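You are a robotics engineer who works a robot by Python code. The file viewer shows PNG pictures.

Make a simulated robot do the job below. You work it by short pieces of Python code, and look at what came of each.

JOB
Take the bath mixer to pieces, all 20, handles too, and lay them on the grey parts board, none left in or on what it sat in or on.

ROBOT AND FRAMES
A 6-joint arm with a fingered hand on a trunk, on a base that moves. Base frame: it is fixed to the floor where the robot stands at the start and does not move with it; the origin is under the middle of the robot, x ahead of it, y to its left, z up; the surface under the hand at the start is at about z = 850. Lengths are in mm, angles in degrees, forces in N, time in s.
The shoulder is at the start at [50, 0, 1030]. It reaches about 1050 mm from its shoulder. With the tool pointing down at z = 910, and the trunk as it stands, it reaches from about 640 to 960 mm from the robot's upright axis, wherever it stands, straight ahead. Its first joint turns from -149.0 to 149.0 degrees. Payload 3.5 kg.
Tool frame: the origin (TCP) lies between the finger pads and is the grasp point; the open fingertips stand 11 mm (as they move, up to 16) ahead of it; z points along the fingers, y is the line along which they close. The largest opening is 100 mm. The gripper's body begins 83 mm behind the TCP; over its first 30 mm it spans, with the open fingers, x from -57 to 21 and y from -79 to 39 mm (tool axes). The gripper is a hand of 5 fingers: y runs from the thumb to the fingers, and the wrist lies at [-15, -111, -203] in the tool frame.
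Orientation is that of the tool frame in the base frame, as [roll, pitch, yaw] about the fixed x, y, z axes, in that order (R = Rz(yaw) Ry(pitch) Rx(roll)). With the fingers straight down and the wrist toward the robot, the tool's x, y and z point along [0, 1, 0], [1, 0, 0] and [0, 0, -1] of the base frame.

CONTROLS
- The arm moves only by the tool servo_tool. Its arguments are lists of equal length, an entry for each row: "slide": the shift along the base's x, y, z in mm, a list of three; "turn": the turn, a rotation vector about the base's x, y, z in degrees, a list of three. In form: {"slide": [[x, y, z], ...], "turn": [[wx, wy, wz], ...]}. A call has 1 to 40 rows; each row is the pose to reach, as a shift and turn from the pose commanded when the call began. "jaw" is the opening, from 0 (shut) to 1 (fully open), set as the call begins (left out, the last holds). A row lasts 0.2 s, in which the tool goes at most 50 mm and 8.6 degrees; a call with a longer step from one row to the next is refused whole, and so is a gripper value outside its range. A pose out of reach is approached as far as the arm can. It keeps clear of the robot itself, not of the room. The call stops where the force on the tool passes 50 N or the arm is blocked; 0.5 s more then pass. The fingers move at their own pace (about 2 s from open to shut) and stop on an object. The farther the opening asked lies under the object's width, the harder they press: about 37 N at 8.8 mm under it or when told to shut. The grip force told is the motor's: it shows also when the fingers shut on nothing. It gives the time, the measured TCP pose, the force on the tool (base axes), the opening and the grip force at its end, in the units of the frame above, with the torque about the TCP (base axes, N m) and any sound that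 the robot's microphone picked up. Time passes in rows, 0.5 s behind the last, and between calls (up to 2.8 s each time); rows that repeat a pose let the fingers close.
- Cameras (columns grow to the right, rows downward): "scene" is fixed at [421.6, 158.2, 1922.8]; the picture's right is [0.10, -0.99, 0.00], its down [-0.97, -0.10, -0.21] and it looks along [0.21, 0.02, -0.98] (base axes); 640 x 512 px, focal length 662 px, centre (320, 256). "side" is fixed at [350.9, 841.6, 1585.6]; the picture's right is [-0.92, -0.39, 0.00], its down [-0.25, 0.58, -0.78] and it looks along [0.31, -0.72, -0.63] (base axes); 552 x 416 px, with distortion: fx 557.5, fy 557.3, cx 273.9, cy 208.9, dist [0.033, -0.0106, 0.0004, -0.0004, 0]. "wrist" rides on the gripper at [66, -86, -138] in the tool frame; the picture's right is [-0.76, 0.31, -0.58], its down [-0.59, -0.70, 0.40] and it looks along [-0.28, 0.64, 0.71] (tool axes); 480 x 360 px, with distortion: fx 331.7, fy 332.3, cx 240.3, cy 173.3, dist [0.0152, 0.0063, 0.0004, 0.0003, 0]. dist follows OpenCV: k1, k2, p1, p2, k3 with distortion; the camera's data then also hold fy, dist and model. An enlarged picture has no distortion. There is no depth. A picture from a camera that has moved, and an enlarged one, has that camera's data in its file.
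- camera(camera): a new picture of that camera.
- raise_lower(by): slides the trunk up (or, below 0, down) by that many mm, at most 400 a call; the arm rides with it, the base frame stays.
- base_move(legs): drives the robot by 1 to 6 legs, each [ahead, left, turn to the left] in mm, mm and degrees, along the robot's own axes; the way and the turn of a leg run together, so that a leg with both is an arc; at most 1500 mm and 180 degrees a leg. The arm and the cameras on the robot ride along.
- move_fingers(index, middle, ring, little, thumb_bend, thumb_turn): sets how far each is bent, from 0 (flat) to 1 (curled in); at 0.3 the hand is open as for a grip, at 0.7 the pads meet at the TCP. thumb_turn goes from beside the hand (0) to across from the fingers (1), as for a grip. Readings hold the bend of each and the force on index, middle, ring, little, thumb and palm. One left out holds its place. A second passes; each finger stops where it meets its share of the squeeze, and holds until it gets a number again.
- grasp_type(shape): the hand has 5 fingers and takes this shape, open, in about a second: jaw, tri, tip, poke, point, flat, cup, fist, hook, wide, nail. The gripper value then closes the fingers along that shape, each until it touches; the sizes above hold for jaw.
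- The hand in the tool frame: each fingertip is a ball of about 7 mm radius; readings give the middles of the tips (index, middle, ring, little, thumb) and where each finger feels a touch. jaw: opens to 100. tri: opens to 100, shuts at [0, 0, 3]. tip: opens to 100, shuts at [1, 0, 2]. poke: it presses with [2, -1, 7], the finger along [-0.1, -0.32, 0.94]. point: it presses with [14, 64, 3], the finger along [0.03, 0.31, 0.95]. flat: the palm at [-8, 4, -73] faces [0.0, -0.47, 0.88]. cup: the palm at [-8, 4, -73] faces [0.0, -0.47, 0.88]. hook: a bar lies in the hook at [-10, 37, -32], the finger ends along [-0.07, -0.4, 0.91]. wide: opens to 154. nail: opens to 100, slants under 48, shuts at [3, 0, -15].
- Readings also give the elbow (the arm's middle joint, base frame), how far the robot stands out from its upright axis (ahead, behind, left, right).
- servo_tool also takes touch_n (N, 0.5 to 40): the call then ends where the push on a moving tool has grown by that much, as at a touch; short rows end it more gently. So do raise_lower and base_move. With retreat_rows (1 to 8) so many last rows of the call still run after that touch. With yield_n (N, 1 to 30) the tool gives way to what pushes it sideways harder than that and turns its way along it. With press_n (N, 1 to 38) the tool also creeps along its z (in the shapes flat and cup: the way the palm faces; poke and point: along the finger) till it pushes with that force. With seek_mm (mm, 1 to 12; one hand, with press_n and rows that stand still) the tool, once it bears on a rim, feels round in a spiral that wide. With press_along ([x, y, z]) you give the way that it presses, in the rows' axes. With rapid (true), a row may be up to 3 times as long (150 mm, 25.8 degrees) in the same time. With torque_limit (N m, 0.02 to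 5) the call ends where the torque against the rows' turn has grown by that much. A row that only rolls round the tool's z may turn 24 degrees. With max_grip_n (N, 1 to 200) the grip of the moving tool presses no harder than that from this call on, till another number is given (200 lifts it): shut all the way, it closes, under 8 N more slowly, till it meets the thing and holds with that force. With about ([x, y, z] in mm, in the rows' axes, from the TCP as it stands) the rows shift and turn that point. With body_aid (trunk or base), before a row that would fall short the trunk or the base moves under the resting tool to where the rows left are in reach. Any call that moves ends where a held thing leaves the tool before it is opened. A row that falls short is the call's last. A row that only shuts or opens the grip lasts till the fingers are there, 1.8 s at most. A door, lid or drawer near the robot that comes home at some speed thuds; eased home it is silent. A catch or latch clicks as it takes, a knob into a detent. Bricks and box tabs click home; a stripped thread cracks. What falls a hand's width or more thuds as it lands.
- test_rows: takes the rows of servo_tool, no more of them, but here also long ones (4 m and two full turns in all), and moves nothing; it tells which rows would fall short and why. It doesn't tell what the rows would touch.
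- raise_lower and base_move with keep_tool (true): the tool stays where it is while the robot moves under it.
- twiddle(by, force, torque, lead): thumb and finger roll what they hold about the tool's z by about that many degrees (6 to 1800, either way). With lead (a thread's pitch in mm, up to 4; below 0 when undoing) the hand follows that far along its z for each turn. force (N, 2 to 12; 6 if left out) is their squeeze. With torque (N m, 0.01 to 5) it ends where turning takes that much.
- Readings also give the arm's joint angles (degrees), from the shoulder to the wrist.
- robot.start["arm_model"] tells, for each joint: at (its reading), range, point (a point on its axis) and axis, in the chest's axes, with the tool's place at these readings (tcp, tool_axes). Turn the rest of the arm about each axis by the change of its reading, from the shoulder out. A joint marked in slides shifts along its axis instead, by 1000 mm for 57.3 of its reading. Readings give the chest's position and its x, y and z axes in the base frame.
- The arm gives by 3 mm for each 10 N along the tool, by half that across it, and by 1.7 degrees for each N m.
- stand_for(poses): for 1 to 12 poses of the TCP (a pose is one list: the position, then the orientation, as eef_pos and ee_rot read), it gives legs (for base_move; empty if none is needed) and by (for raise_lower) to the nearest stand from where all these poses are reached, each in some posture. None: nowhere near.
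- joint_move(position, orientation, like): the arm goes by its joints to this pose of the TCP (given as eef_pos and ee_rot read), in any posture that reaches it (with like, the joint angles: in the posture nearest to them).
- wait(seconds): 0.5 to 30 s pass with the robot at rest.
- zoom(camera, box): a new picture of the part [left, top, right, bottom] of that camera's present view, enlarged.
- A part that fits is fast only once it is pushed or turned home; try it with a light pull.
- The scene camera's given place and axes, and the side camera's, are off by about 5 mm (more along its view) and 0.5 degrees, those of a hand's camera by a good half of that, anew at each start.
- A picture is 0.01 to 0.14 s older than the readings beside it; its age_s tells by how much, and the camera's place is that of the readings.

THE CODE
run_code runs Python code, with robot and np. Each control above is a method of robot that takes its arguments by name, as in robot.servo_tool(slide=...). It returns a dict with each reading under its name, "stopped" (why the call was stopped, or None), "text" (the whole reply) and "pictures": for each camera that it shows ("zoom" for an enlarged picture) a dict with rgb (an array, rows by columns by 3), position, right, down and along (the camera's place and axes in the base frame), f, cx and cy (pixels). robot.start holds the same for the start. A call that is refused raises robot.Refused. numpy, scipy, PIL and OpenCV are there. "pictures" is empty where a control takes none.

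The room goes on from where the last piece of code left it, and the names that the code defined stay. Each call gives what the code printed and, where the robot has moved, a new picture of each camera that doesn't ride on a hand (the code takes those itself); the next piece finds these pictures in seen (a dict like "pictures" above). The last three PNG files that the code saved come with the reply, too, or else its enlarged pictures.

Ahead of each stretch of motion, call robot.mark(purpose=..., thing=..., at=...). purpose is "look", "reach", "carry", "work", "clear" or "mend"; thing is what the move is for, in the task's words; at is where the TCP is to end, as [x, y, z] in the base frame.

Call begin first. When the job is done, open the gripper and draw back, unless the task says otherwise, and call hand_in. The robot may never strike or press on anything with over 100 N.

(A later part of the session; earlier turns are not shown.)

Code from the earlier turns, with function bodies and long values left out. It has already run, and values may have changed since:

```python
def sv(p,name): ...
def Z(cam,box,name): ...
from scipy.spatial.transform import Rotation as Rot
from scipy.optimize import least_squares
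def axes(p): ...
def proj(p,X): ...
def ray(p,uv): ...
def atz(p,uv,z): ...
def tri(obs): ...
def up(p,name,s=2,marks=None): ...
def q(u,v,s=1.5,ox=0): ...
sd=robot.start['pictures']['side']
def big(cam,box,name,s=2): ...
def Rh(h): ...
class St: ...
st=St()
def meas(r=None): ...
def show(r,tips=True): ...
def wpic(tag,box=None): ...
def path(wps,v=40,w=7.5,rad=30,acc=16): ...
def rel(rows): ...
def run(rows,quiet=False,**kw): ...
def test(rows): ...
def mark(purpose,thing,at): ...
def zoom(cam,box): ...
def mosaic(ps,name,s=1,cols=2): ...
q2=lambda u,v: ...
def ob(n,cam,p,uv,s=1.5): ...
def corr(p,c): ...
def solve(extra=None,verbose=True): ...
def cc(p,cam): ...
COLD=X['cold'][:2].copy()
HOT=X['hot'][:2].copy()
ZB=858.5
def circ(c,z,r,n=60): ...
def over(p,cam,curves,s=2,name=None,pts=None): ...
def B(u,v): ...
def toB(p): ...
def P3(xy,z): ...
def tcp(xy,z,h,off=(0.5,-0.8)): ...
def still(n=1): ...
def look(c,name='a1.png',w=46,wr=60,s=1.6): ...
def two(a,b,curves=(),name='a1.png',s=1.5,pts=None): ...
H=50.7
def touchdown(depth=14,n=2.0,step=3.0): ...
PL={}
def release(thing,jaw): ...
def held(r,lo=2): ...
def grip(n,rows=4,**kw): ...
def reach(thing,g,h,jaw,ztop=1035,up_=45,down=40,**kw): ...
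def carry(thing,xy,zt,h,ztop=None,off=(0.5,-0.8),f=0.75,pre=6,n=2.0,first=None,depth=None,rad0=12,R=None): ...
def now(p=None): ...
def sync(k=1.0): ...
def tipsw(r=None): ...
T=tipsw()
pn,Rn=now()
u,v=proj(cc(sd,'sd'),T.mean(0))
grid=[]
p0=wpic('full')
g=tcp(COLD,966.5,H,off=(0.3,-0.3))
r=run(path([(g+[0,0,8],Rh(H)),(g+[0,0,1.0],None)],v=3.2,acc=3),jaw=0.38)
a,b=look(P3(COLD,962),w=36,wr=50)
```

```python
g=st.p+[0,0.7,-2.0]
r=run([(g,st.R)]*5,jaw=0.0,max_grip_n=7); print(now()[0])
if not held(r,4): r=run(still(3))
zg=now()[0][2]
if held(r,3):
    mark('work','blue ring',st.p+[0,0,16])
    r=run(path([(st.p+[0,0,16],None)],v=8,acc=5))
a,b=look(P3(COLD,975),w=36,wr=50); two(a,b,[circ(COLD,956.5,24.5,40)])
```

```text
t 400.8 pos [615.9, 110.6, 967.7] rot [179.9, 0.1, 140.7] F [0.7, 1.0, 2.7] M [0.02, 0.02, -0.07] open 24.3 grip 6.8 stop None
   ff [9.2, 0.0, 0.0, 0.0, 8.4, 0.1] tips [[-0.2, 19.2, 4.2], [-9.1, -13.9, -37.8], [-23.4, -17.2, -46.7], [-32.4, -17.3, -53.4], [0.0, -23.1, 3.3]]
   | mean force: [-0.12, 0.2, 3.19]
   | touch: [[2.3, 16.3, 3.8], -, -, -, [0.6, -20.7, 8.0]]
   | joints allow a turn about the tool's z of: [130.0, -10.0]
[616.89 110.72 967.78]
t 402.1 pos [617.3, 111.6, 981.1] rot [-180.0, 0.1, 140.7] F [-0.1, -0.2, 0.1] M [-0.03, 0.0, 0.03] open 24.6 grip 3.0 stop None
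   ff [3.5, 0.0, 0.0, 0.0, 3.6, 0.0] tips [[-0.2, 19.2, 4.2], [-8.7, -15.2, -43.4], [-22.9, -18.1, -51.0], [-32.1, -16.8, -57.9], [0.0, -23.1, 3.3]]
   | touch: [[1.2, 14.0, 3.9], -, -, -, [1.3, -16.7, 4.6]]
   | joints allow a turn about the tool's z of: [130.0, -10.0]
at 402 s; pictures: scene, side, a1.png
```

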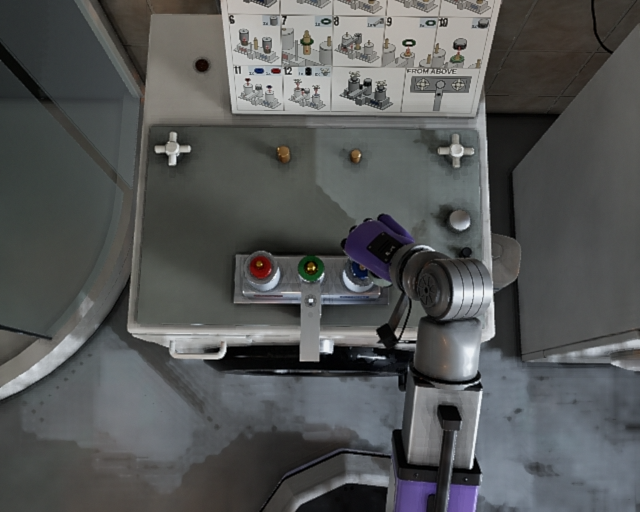

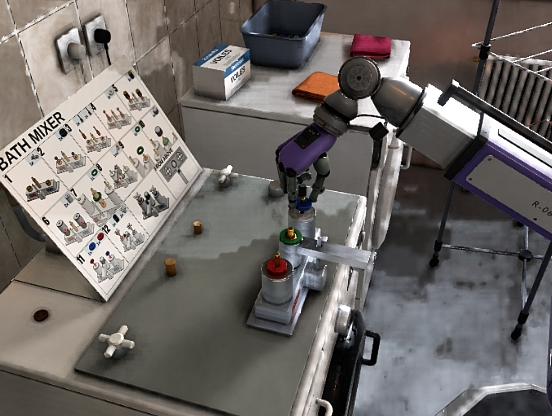

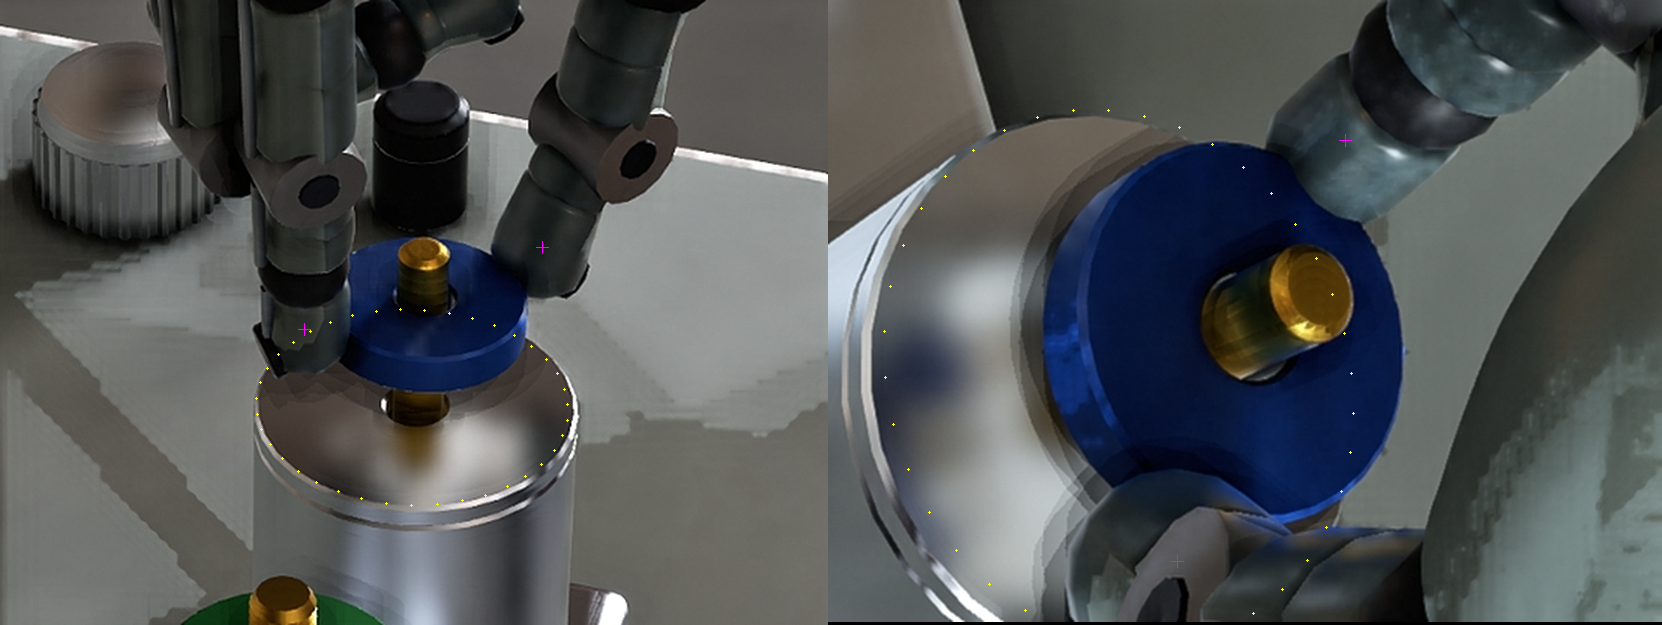

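```python
r=carry('blue ring',B(75,-180),870,H,first=1014,ztop=1010,off=(0,-1.5),rad0=10,pre=5)
a,b=look(P3(PL['blue ring'],864),w=36,wr=50); two(a,b,[circ(PL['blue ring'],ZB,16,30)])
```

```text
t 406.1 pos [702.6, 13.8, 872.3] rot [-180.0, 0.0, 140.7] F [0.2, -0.3, -0.2] M [0.01, -0.02, -0.02] open 26.6 grip 3.8 stop stopped in row 3: the force on the tool changed by as much as was asked; the commanded pose now lies on the row's line, as far along as the tool got
   ff [3.8, 0.0, 0.0, 0.0, 3.8, 0.1] tips [[0.0, 19.1, 3.9], [-8.2, -13.5, -42.1], [-23.0, -18.8, -50.2], [-32.1, -16.6, -56.6], [0.5, -22.5, 2.9]]
   | touch: [[1.3, 15.4, 3.9], -, -, -, [2.3, -16.2, 3.2]]
   | joints allow a turn about the tool's z of: [150.0, -10.0]
   | stopped in row 3: the force on the tool changed by as much as was asked; the commanded pose now lies on the row's line, as far along as the tool got
at 406 s; pictures: scene, side, a1.png
```

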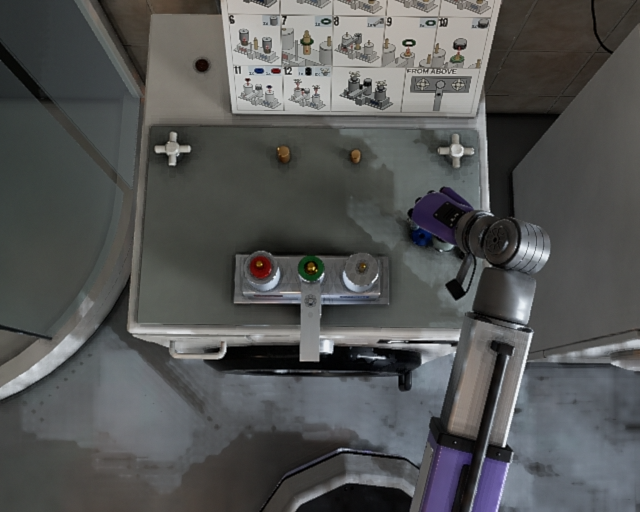

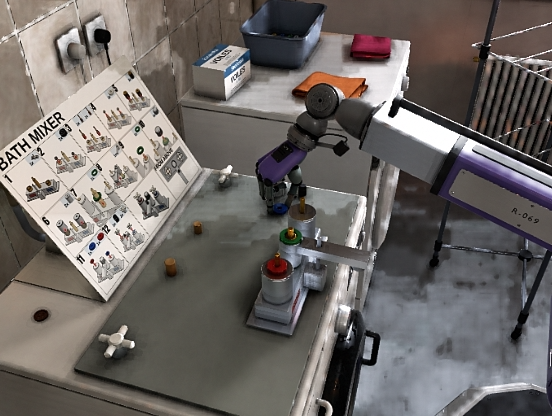

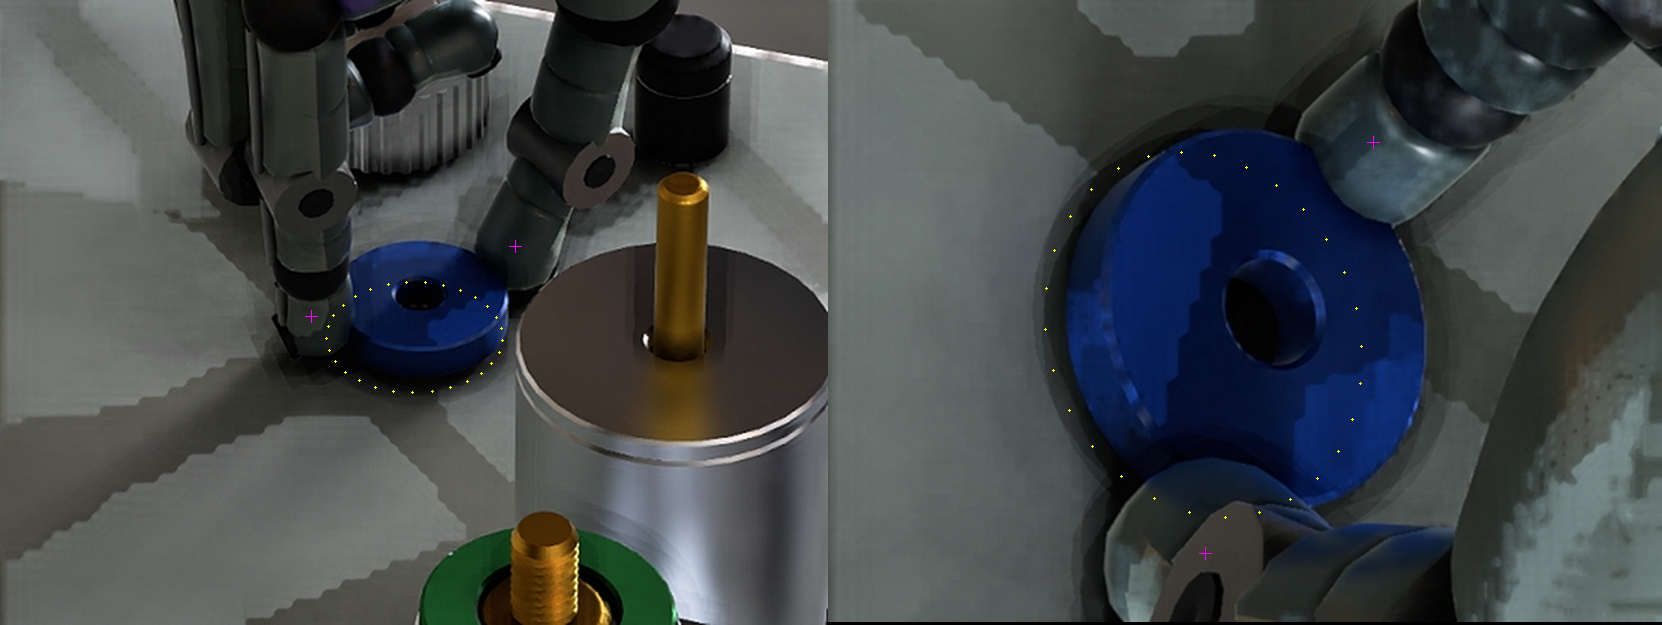

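```python
release('blue ring',0.40)
sync()
g=tcp(HOT,968,H,off=(0.3,-1.0))
r=reach('red ring',g,H,0.39,ztop=1015,quiet=True)
pn=now()[0]; print(pn,g)
a,b=look(P3(HOT,962),w=36,wr=50); two(a,b,[circ(HOT,963,16,30),circ(HOT,956.5,24.5,40)])
```

```text
[598.79 263.4  967.15] [601.72 261.13 968.  ]
at 411 s; pictures: scene, side, a1.png
```

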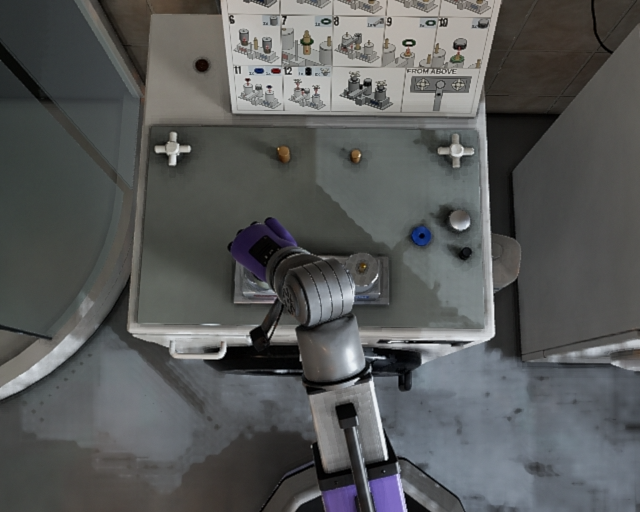

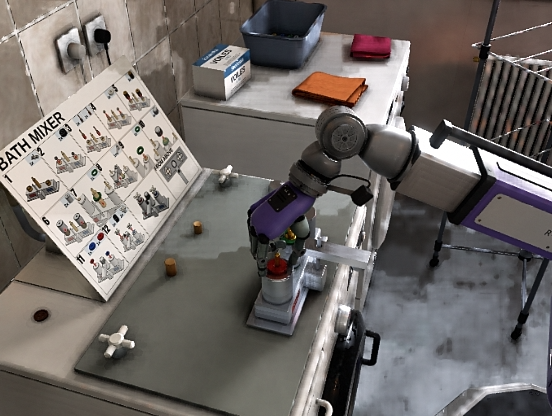

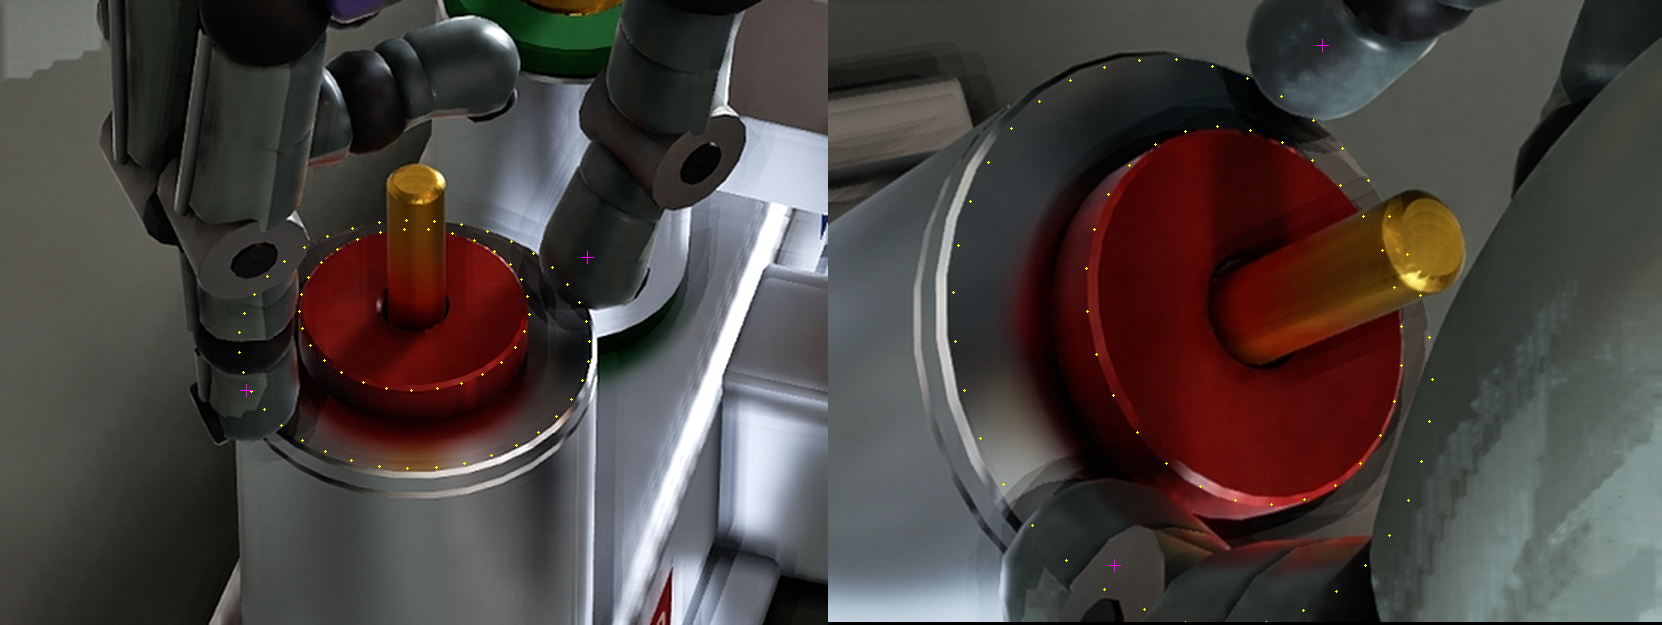

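```python
g=st.p+[2.0,-1.6,-1.2]
r=run([(g,st.R)]*5,jaw=0.0,max_grip_n=7); print(now()[0])
if not held(r,4): r=run(still(3))
zg=now()[0][2]
if held(r,3):
    mark('work','red ring',st.p+[0,0,16])
    r=run(path([(st.p+[0,0,16],None)],v=8,acc=5))
a,b=look(P3(HOT,975),w=36,wr=50); two(a,b,[circ(HOT,956.5,24.5,40)])
```

```text
t 412.4 pos [602.1, 262.4, 966.9] rot [180.0, 0.1, 140.6] F [0.1, 0.4, 2.7] M [0.03, -0.04, -0.04] open 29.5 grip 7.1 stop None
   ff [8.5, 0.1, 0.0, 0.0, 6.7, 0.1] tips [[1.3, 18.6, 4.1], [-8.0, -15.2, -40.1], [-23.0, -19.0, -47.5], [-31.1, -17.9, -56.7], [0.3, -23.7, 3.3]]
   | mean force: [-0.21, 0.5, 3.14]
   | touch: [[0.7, 18.1, 6.8], -, -, -, [-1.0, -24.6, 10.7]]
   | joints allow a turn about the tool's z of: [120.0, -30.0]
[602.4  261.4  968.22]
t 413.6 pos [602.7, 262.6, 983.8] rot [-179.8, 0.1, 140.5] F [0.2, 0.0, 0.3] M [0.04, -0.03, -0.01] open 25.2 grip 3.1 stop None
   ff [3.2, 0.0, 0.0, 0.0, 3.2, 0.0] tips [[-0.3, 18.7, 3.6], [-7.9, -15.9, -43.1], [-24.3, -18.0, -50.0], [-31.8, -17.1, -57.0], [0.7, -23.4, 2.4]]
   | touch: [[-2.1, 13.5, 4.0], -, -, -, [-1.1, -17.7, 5.4]]
   | joints allow a turn about the tool's z of: [110.0, -30.0]
at 414 s; pictures: scene, side, a1.png
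```

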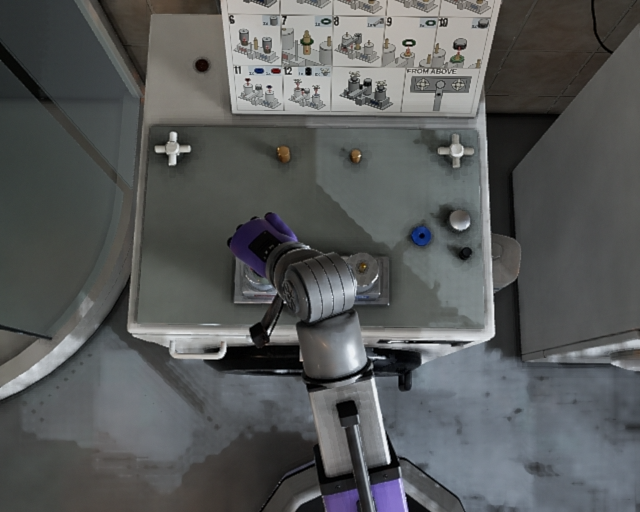

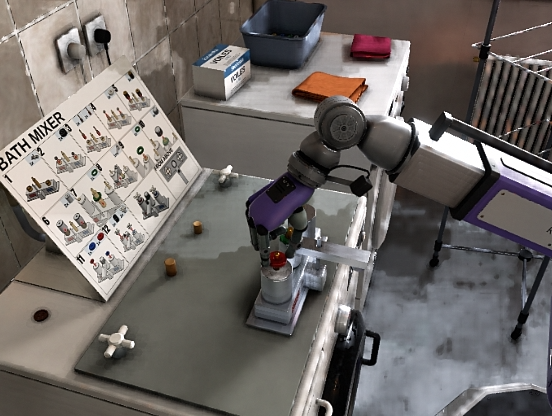

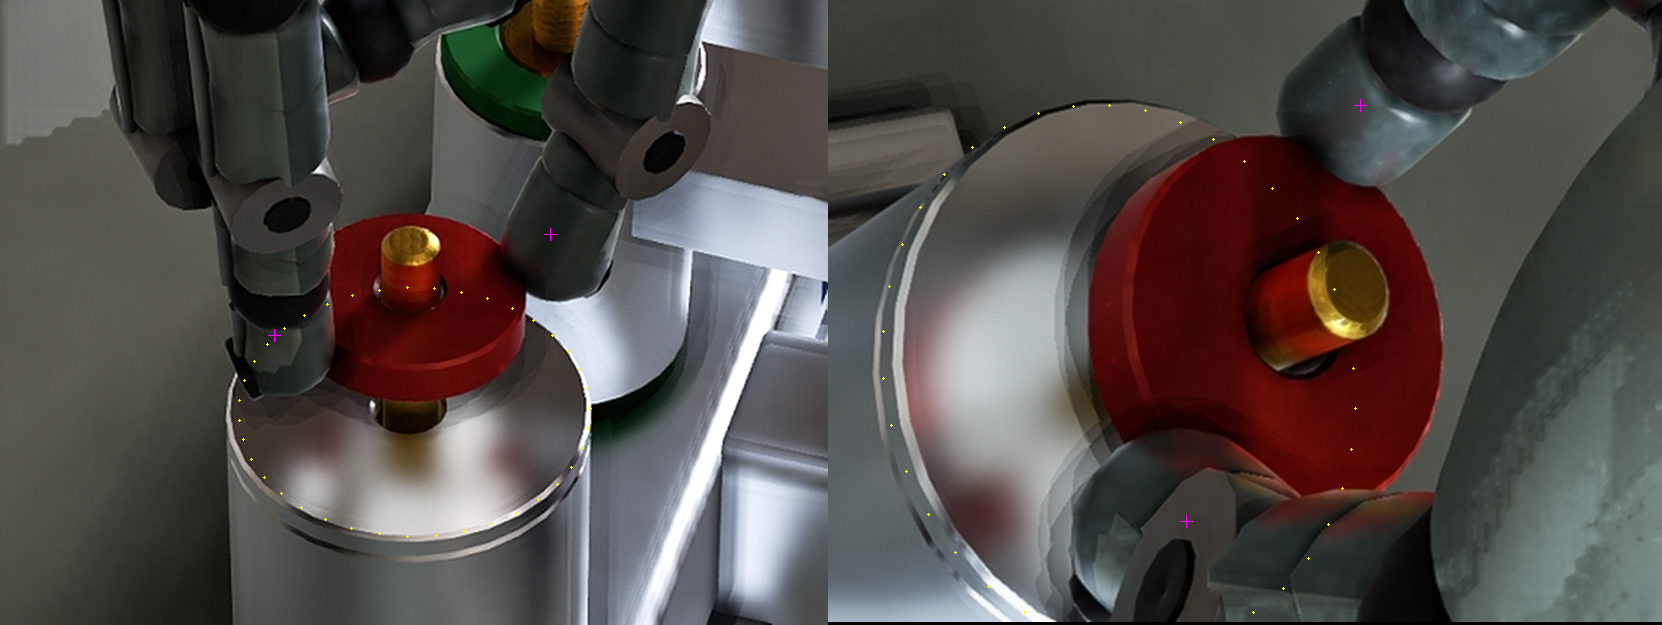

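```python
r=carry('red ring',B(80,180),870,15,first=1014,ztop=1010,off=(0,-2),rad0=10,pre=5,f=0.85)
a,b=look(P3(PL['red ring'],864),w=36,wr=50); two(a,b,[circ(PL['red ring'],ZB,16,30)])
```

```text
t 415.4 pos [629.6, 306.3, 1011.3] rot [-179.5, 0.2, 123.6] F [-0.1, 0.9, 0.3] M [-0.02, 0.04, 0.0] open 7.5 grip 0.1 stop stopped in row 8: the held thing left the tool; the commanded pose is now the measured one
   ff [0.0, 0.0, 0.1, 0.0, 0.1, 0.1] tips [[1.0, 8.1, 1.2], [-9.3, -11.7, -32.6], [-23.6, -15.7, -41.2], [-32.9, -16.1, -48.9], [0.1, -15.2, 3.3]]
   | joints allow a turn about the tool's z of: [90.0, -50.0]
   | heard: thud
   | stopped in row 8: the held thing left the tool; the commanded pose is now the measured one
at 417 s; pictures: scene, side, a1.png
```

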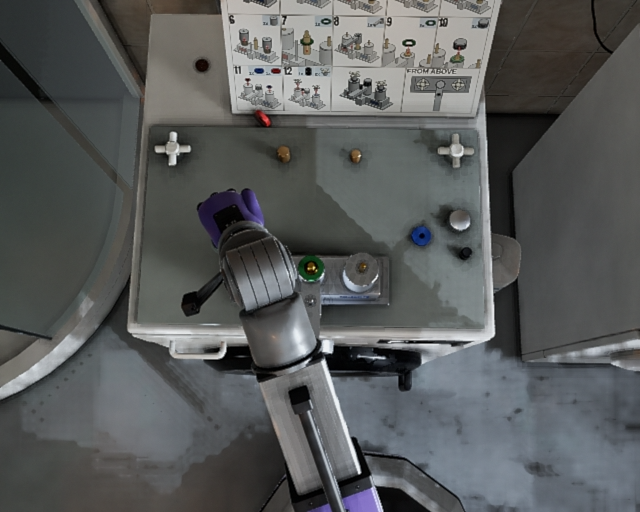

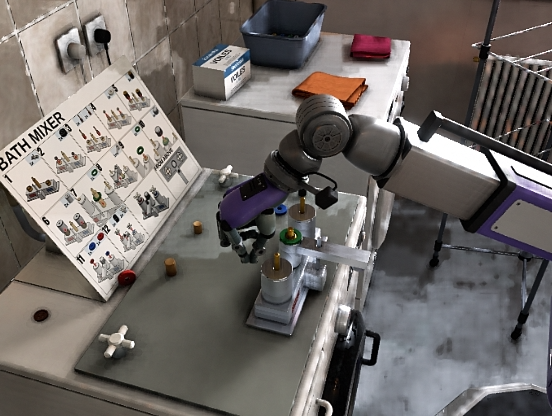

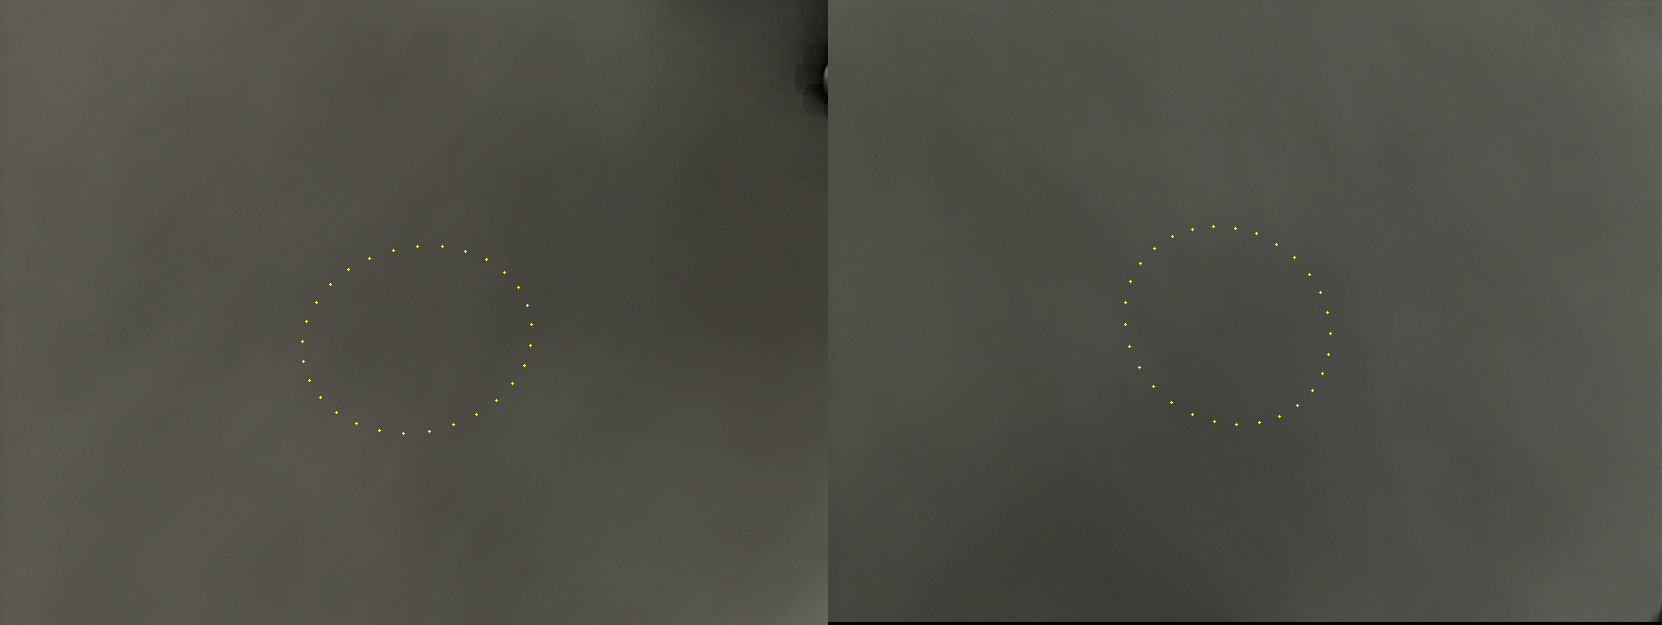

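```python
ra=zoom('scene',[233,95,293,143]); rb=zoom('side',[100,255,156,298])
up(ra,'a1.png',1.5); up(rb,'a2.png',2)
p0=wpic('full'); up(p0,'a3.png',2)
```

```text
at 417 s; pictures: a1.png, a2.png, a3.png
```

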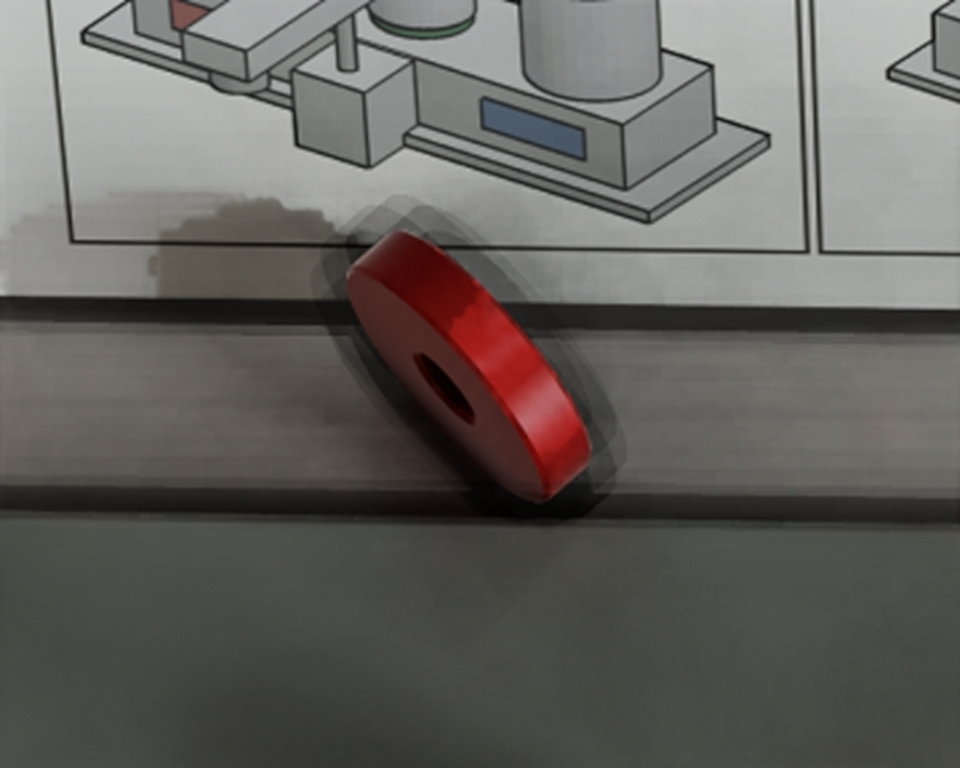

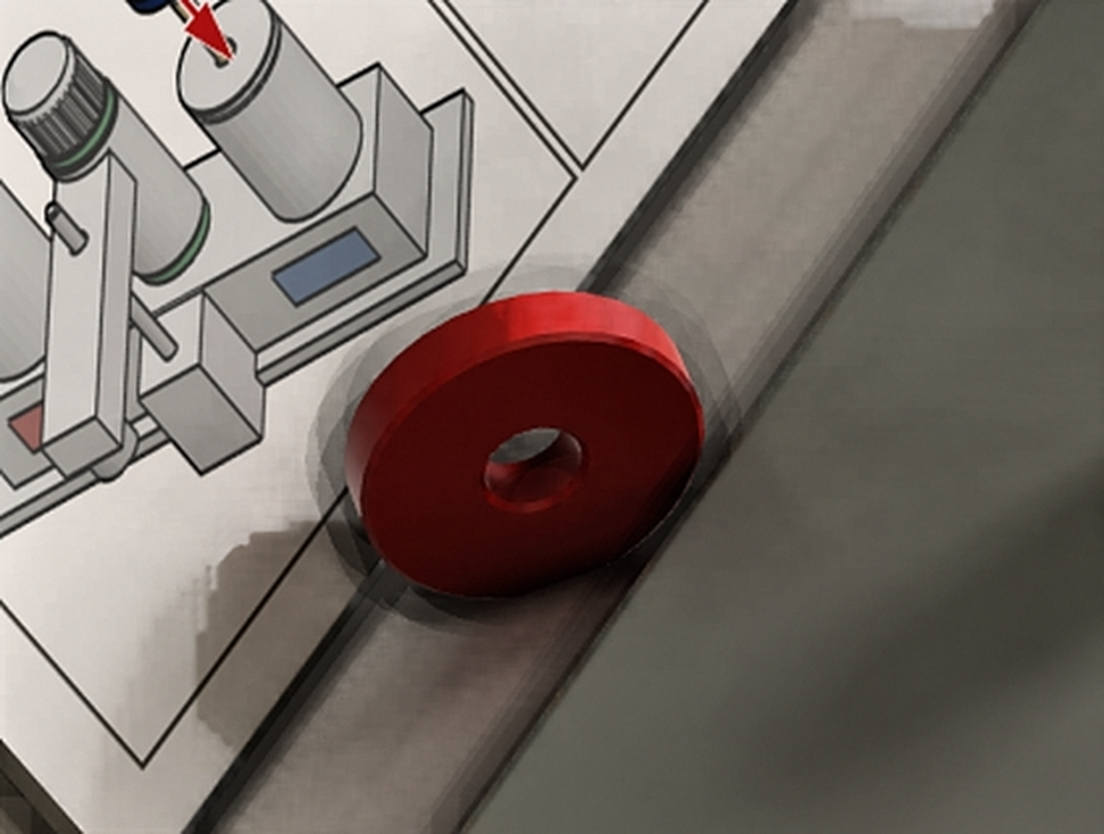

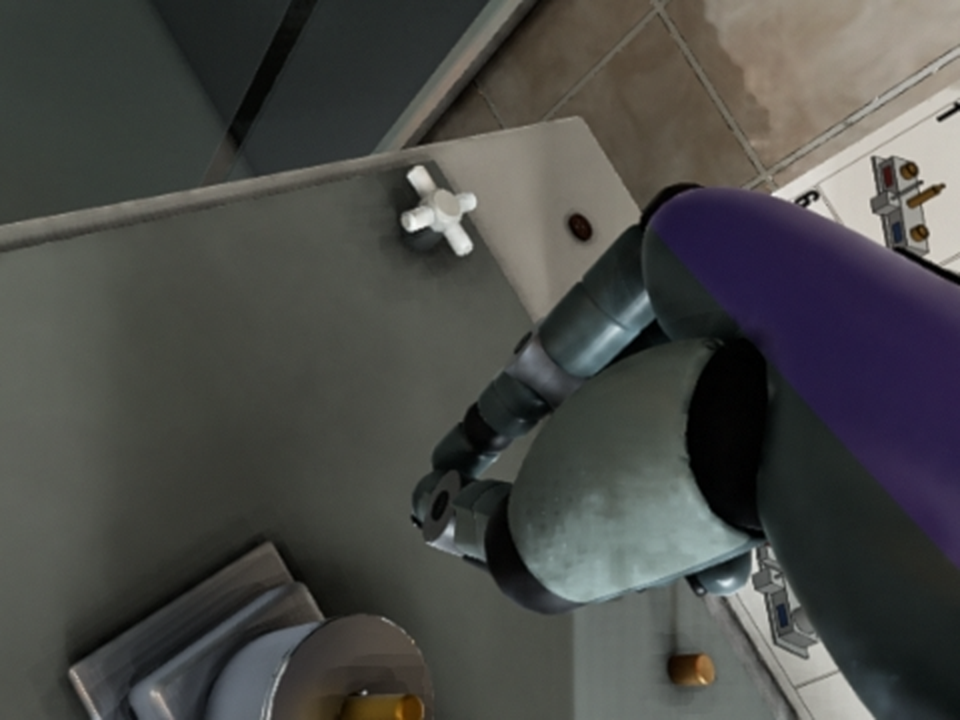

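```python
A_=cc(ra,'sc');B_=cc(rb,'sd')
c0,_=tri([(A_,q(445,388)),(B_,q2(536,470))]); print(c0,_,toB(c0))
pa=[q(*x) for x in [(348,275),(385,287),(450,345),(510,420),(545,490),(520,497),(450,450),(385,375),(355,315)]]
pb=[q2(*x) for x in [(360,500),(400,575),(480,598),(690,480),(695,400),(640,345),(560,338),(450,375),(385,440)]]
def nvec(az,el): a,e=np.radians([az,el]); return np.array([np.cos(e)*np.cos(a),np.cos(e)*np.sin(a),np.sin(e)])
def circ3(c,n,r,k=200):
    e1=np.cross(n,[0,0,1.]) if abs(n[2])<.99 else np.array([1.,0,0]); e1/=np.linalg.norm(e1); e2=np.cross(n,e1); t=np.linspace(0,2*np.pi,k)
    return c+r*(np.outer(np.cos(t),e1)+np.outer(np.sin(t),e2))
def res(x):
    C=circ3(x[:3],nvec(x[3],x[4]),x[5],1500); r=[]
    for P,pts in ((A_,pa),(B_,pb)):
        uv=proj(P,C); r+=[np.min(np.linalg.norm(uv-p_,axis=1)) for p_ in pts]
    return np.r_[r,(x[:3]-c0)*2]
s=least_squares(res,np.r_[c0,135,0,15.5],diff_step=1e-4); print(s.x,s.cost)
nr=nvec(s.x[3],s.x[4]); RC=s.x[:3]-3*nr; print(RC,toB(RC))
over(ra,'sc',[circ3(s.x[:3],nr,s.x[5],50),circ3(s.x[:3]-6*nr,nr,s.x[5],50)],1.2,'a1.png')
```

```text
[874.75 303.54 863.84] [0.2, 0.2] [276.81  90.52]
[874.57 303.87 864.33 140.92   0.76  15.6 ] 29.071049385396865
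[876.9  301.98 864.29] [278.8   88.76]
at 417 s; pictures: a1.png
```

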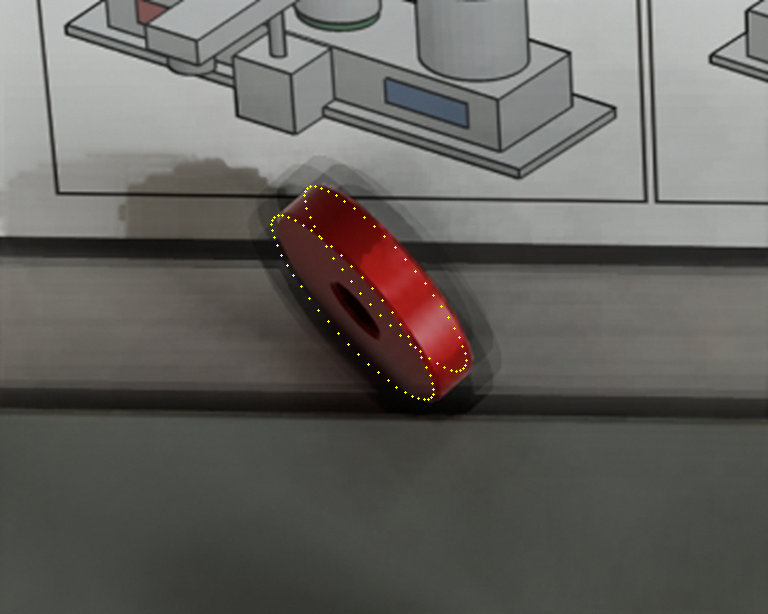

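```python
def Rt(h,side=0,pitch=0):
    """heading h; side: lean about the pinch axis (fingers toward tool +x); pitch: fingers toward tool +y"""
    return Rh(h)*Rot.from_euler('y',side,degrees=True)*Rot.from_euler('x',-pitch,degrees=True)
Rr=Rt(-39,15); print(Rr.as_matrix().T)
RC[2]=865.3
pinch=RC+9.5*(np.cos(np.radians(30))*np.array([0,0,1.])+np.sin(np.radians(30))*nvec(231,0))
gr=pinch-Rr.apply([0.5,0.8,2.8]); print(gr)
hov=gr-Rr.apply([0,0,24])
rows=path([(P3(0.3*st.p[:2]+0.7*hov[:2],985),Rr),(gr-Rr.apply([0,0,60]),None),(hov,None)],rad=[70,20],acc=(16,10))
test(rows+[(gr,Rr)])
```

```text
[[ 0.61  0.75  0.26]
 [ 0.78 -0.63  0.  ]
 [ 0.16  0.2  -0.97]]
[872.53 297.85 876.1 ]
every row is in reach
fingertips at the last pose, as now bent (base frame): [[877.0, 297.0, 876.0], [852.0, 292.0, 909.0], [837.0, 283.0, 916.0], [831.0, 274.0, 921.0], [868.0, 304.0, 873.0]]
at 417 s; pictures: scene, side
```

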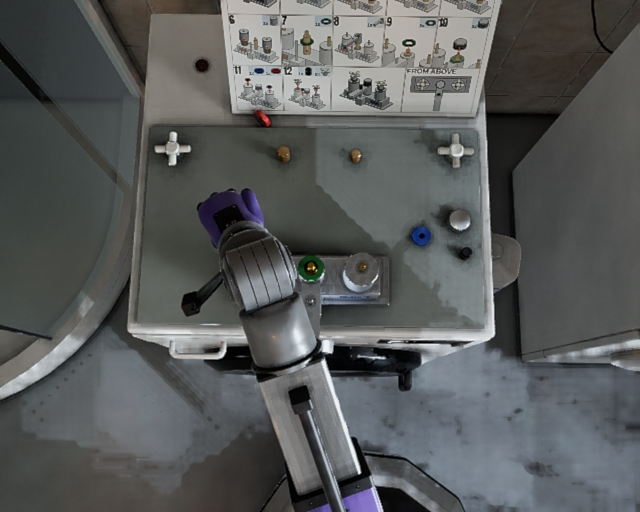

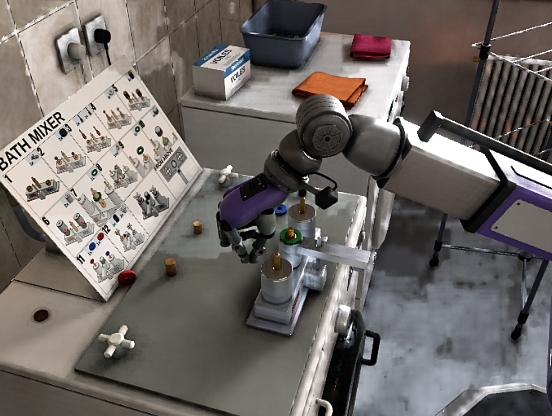

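```python
mark('mend','red ring',gr)
r=run(rows,jaw=0.19)
print(now()[0],hov)
a,b=look(RC+[0,0,15],w=36,wr=50); two(a,b,[circ3(RC+3.3*nr,nr,16,30),circ3(RC-3.3*nr,nr,16,30)])
```

```text
t 421.6 pos [869.7, 292.7, 899.8] rot [179.7, -14.9, 51.5] F [-0.7, -0.5, 0.1] M [0.01, -0.01, -0.01] open 19.2 grip 0.1 stop None
   ff [0.1, 0.0, 0.0, 0.0, 0.0, 0.0] tips [[0.0, 17.5, 2.7], [-9.3, -11.7, -32.6], [-23.9, -16.9, -41.0], [-32.9, -16.1, -48.9], [0.9, -17.9, 2.3]]
   | joints allow a turn about the tool's z of: [20.0, -120.0]
[869.18 293.46 900.08] [868.62 293.03 899.28]
at 422 s; pictures: scene, side, a1.png
```

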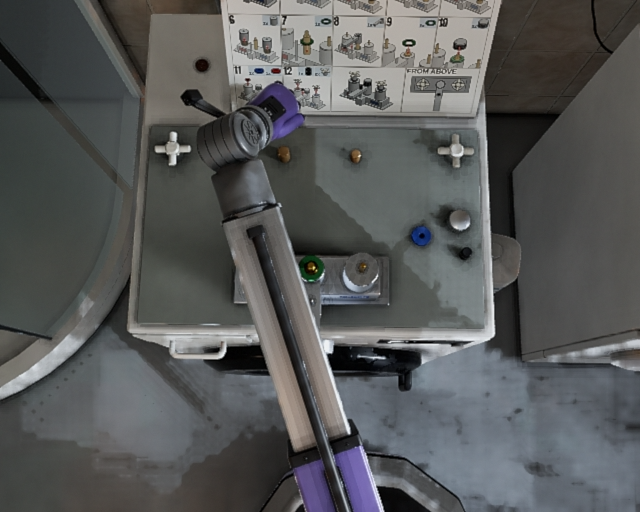

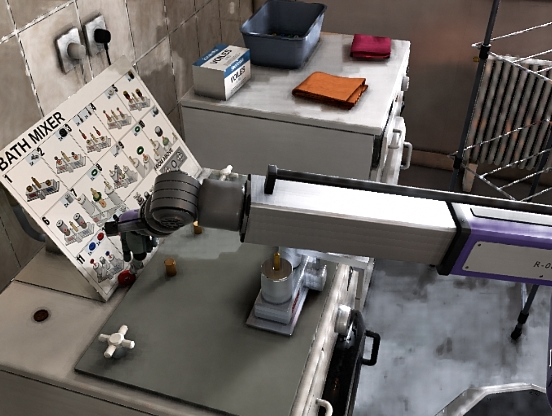

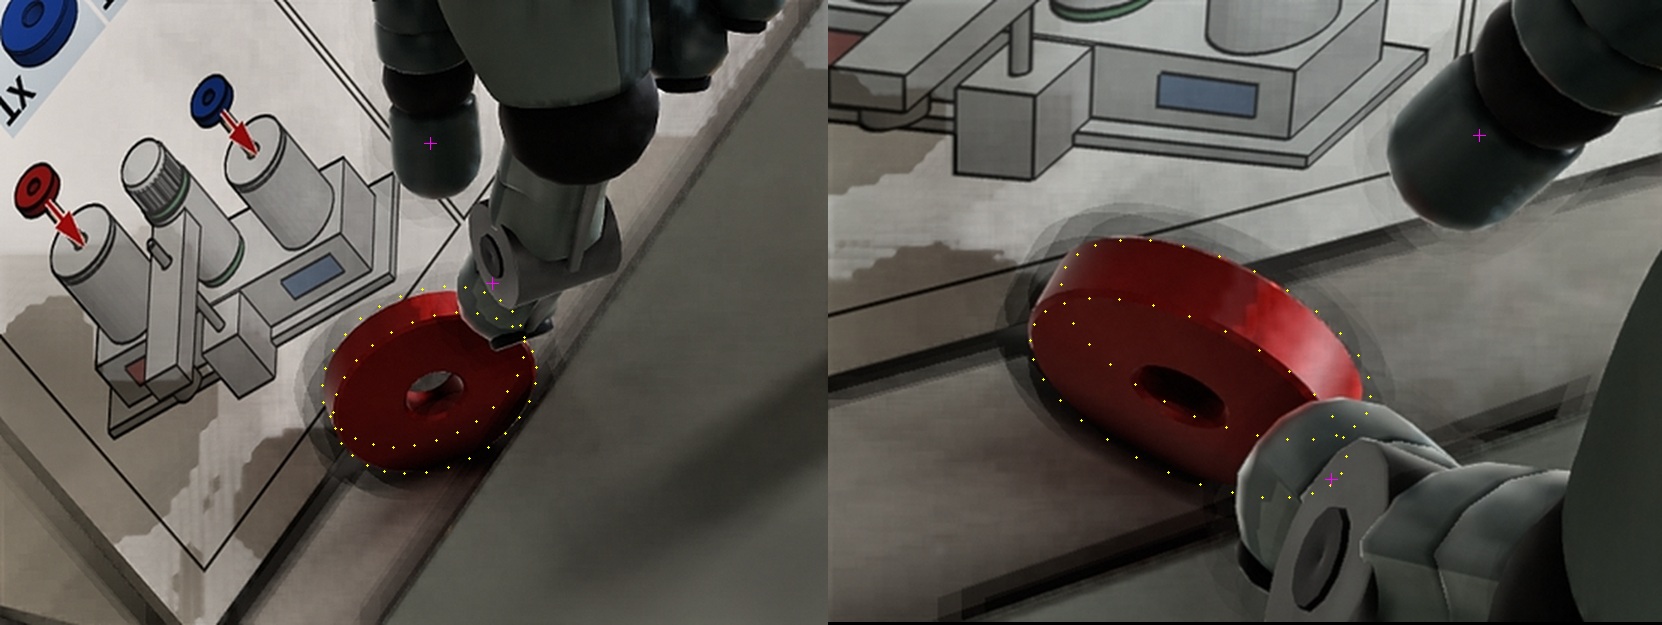

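```python
r=run(path([(gr+[-0.8,0,-0.8],None)],v=8,acc=5),touch_n=4)
print(now()[0],gr)
r=grip(12)
gp,gR=now()
if held(r,5):
    r=run(path([(st.p-Rr.apply([0,0,25]),None)],v=12,acc=6))
a,b=look(RC+[0,0,20],w=36,wr=50); two(a,b,[])
```

```text
t 423.1 pos [870.3, 297.2, 876.9] rot [179.7, -14.9, 51.5] F [-0.9, -0.2, 0.0] M [-0.02, 0.03, 0.0] open 19.2 grip 0.0 stop None
   ff [0.0, 0.0, 0.0, 0.0, 0.1, 0.0] tips [[0.0, 17.5, 2.7], [-9.3, -11.7, -32.6], [-23.9, -16.9, -41.0], [-32.9, -16.1, -48.9], [0.9, -17.9, 2.3]]
   | joints allow a turn about the tool's z of: [20.0, -120.0]
[871.89 296.91 876.44] [872.53 297.85 876.1 ]
t 427.0 pos [870.2, 297.3, 876.4] rot [179.7, -14.9, 51.5] F [0.0, -0.1, -0.2] M [0.01, 0.04, 0.0] open 13.4 grip 12.4 stop None
   ff [8.6, 0.1, 0.0, 0.0, 8.5, 0.0] tips [[0.9, 13.1, 2.4], [-7.3, -12.9, -46.5], [-23.6, -20.5, -53.9], [-32.2, -16.7, -62.3], [0.8, -3.3, 2.1]]
   | mean force: [0.16, 0.11, -0.03]
   | touch: [[0.8, 9.2, 1.6], -, -, -, [1.7, 2.2, 2.4]]
   | joints allow a turn about the tool's z of: [20.0, -120.0]
t 428.1 pos [867.9, 294.4, 900.6] rot [179.8, -14.9, 51.4] F [-0.9, -0.2, -0.1] M [-0.02, -0.03, 0.0] open 13.4 grip 11.7 stop None
   ff [8.5, 0.0, 0.1, 0.0, 8.6, 0.1] tips [[0.9, 13.1, 2.4], [-6.9, -15.0, -48.2], [-23.6, -20.5, -53.9], [-32.2, -16.7, -62.3], [0.8, -3.3, 2.1]]
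   | touch: [[0.8, 8.5, 2.1], -, -, -, [0.8, 2.2, 1.8]]
   | joints allow a turn about the tool's z of: [20.0, -120.0]
at 428 s; pictures: scene, side, a1.png
```

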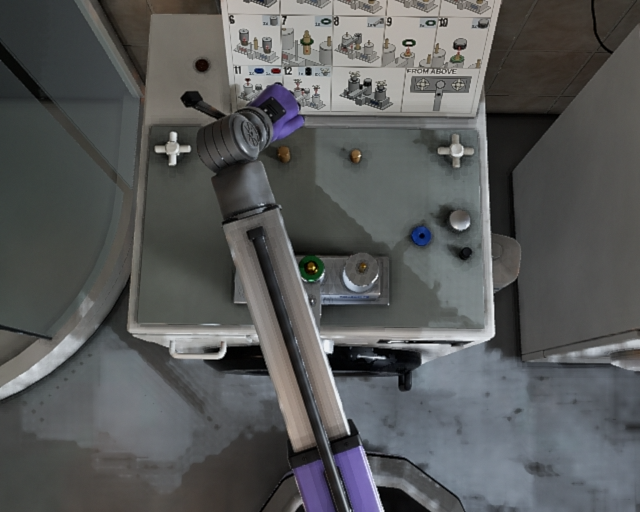

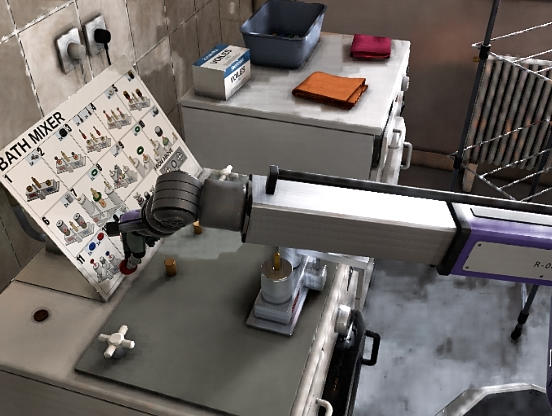

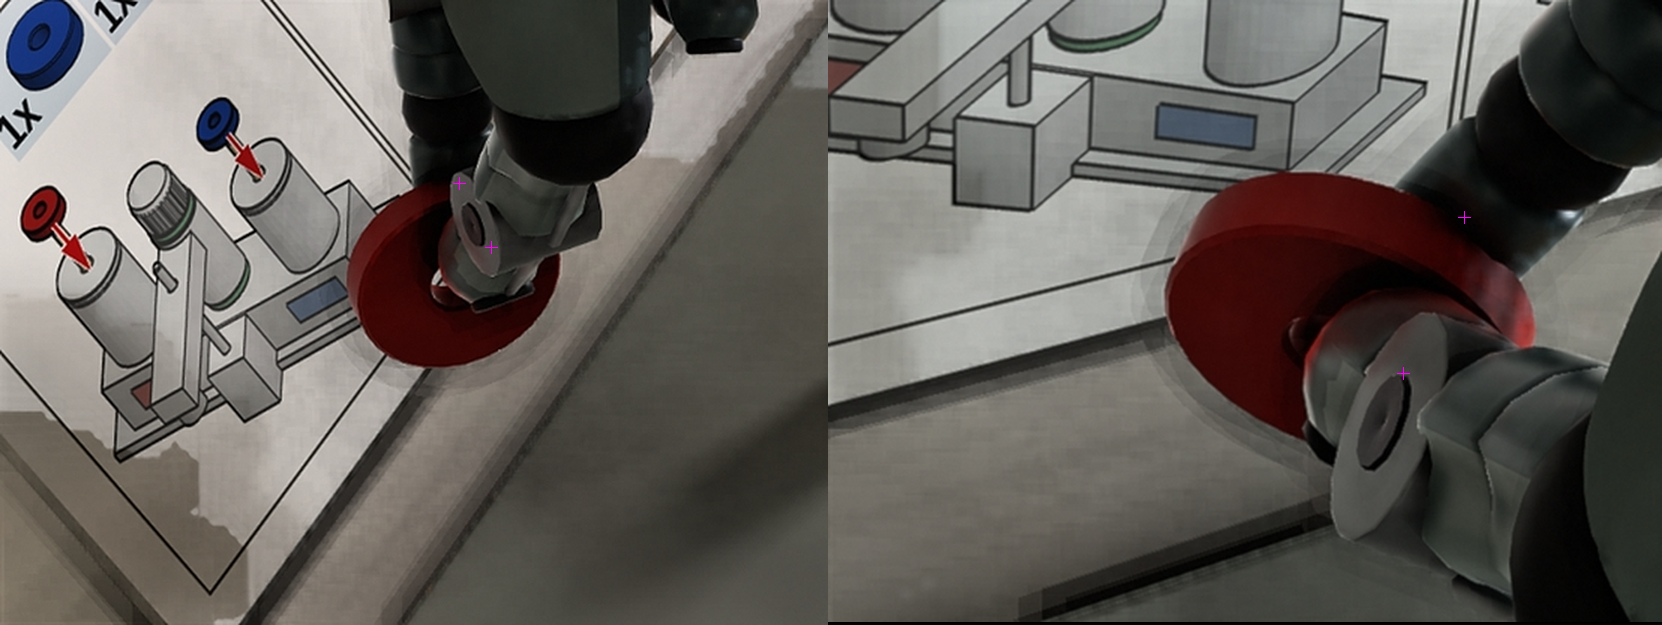

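```python
rc_t=gR.inv().apply(RC-gp); print(rc_t)
hh=5.7; Rp=Rt(hh,0,-32)
low=np.array([rc_t[0],5.3+3.3,rc_t[2]+16])
piv=P3(B(62,180),ZB+0.3); g=piv-Rp.apply(low); print(g)
PL['red ring']=B(78,180)
mark('carry','red ring',g)
rows=path([(st.p+[-12,0,35],None),(g+[25,0,50],Rp),(g+[0,0,25],None),(g+[0,0,6],None)],rad=[20,40,12])
print(robot.test_rows(**rel(rows))['text'][:60])
r=run(rows); sync()
r=touchdown(st.p[2]-g[2]+6,1.5)
a,b=look(piv+[8,0,12],w=40,wr=55); two(a,b,[circ(PL['red ring'],ZB,16,30)])
```

```text
[ 4.11  0.89 12.06]
[660.06 367.9  887.15]
every row is in reach
fingertips at the last pose, as now be
t 430.9 pos [659.0, 369.7, 893.1] rot [-148.1, 0.2, 95.7] F [-0.6, -0.1, 0.1] M [-0.02, 0.0, -0.01] open 13.9 grip 11.7 stop None
   ff [8.2, 0.0, 0.0, 0.0, 8.2, 0.1] tips [[0.9, 13.1, 2.4], [-6.9, -15.0, -48.2], [-23.6, -20.5, -53.9], [-32.2, -16.7, -62.3], [0.8, -2.7, 1.0]]
   | touch: [[1.0, 9.1, 1.9], -, -, -, [1.2, 2.4, 2.6]]
   | joints allow a turn about the tool's z of: [40.0, -80.0]
t 432.4 pos [660.2, 367.6, 885.9] rot [-148.1, 0.2, 95.7] F [-0.4, 0.0, 0.2] M [-0.01, 0.04, 0.01] open 14.0 grip 12.0 stop stopped in row 4: the force on the tool changed by as much as was asked; the commanded pose now lies on the row's line, as far along as the tool got
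   ff [8.4, 0.0, 0.0, 0.1, 8.4, 0.0] tips [[0.9, 13.1, 2.4], [-7.9, -14.8, -48.9], [-23.6, -20.5, -53.9], [-32.2, -16.7, -62.3], [0.8, -2.7, 1.0]]
   | touch: [[0.9, 8.6, 3.1], -, -, -, [0.3, 1.6, 1.4]]
   | joints allow a turn about the tool's z of: [40.0, -80.0]
   | stopped in row 4: the force on the tool changed by as much as was asked; the commanded pose now lies on the row's line, as far along as the tool got
at 432 s; pictures: scene, side, a1.png
```

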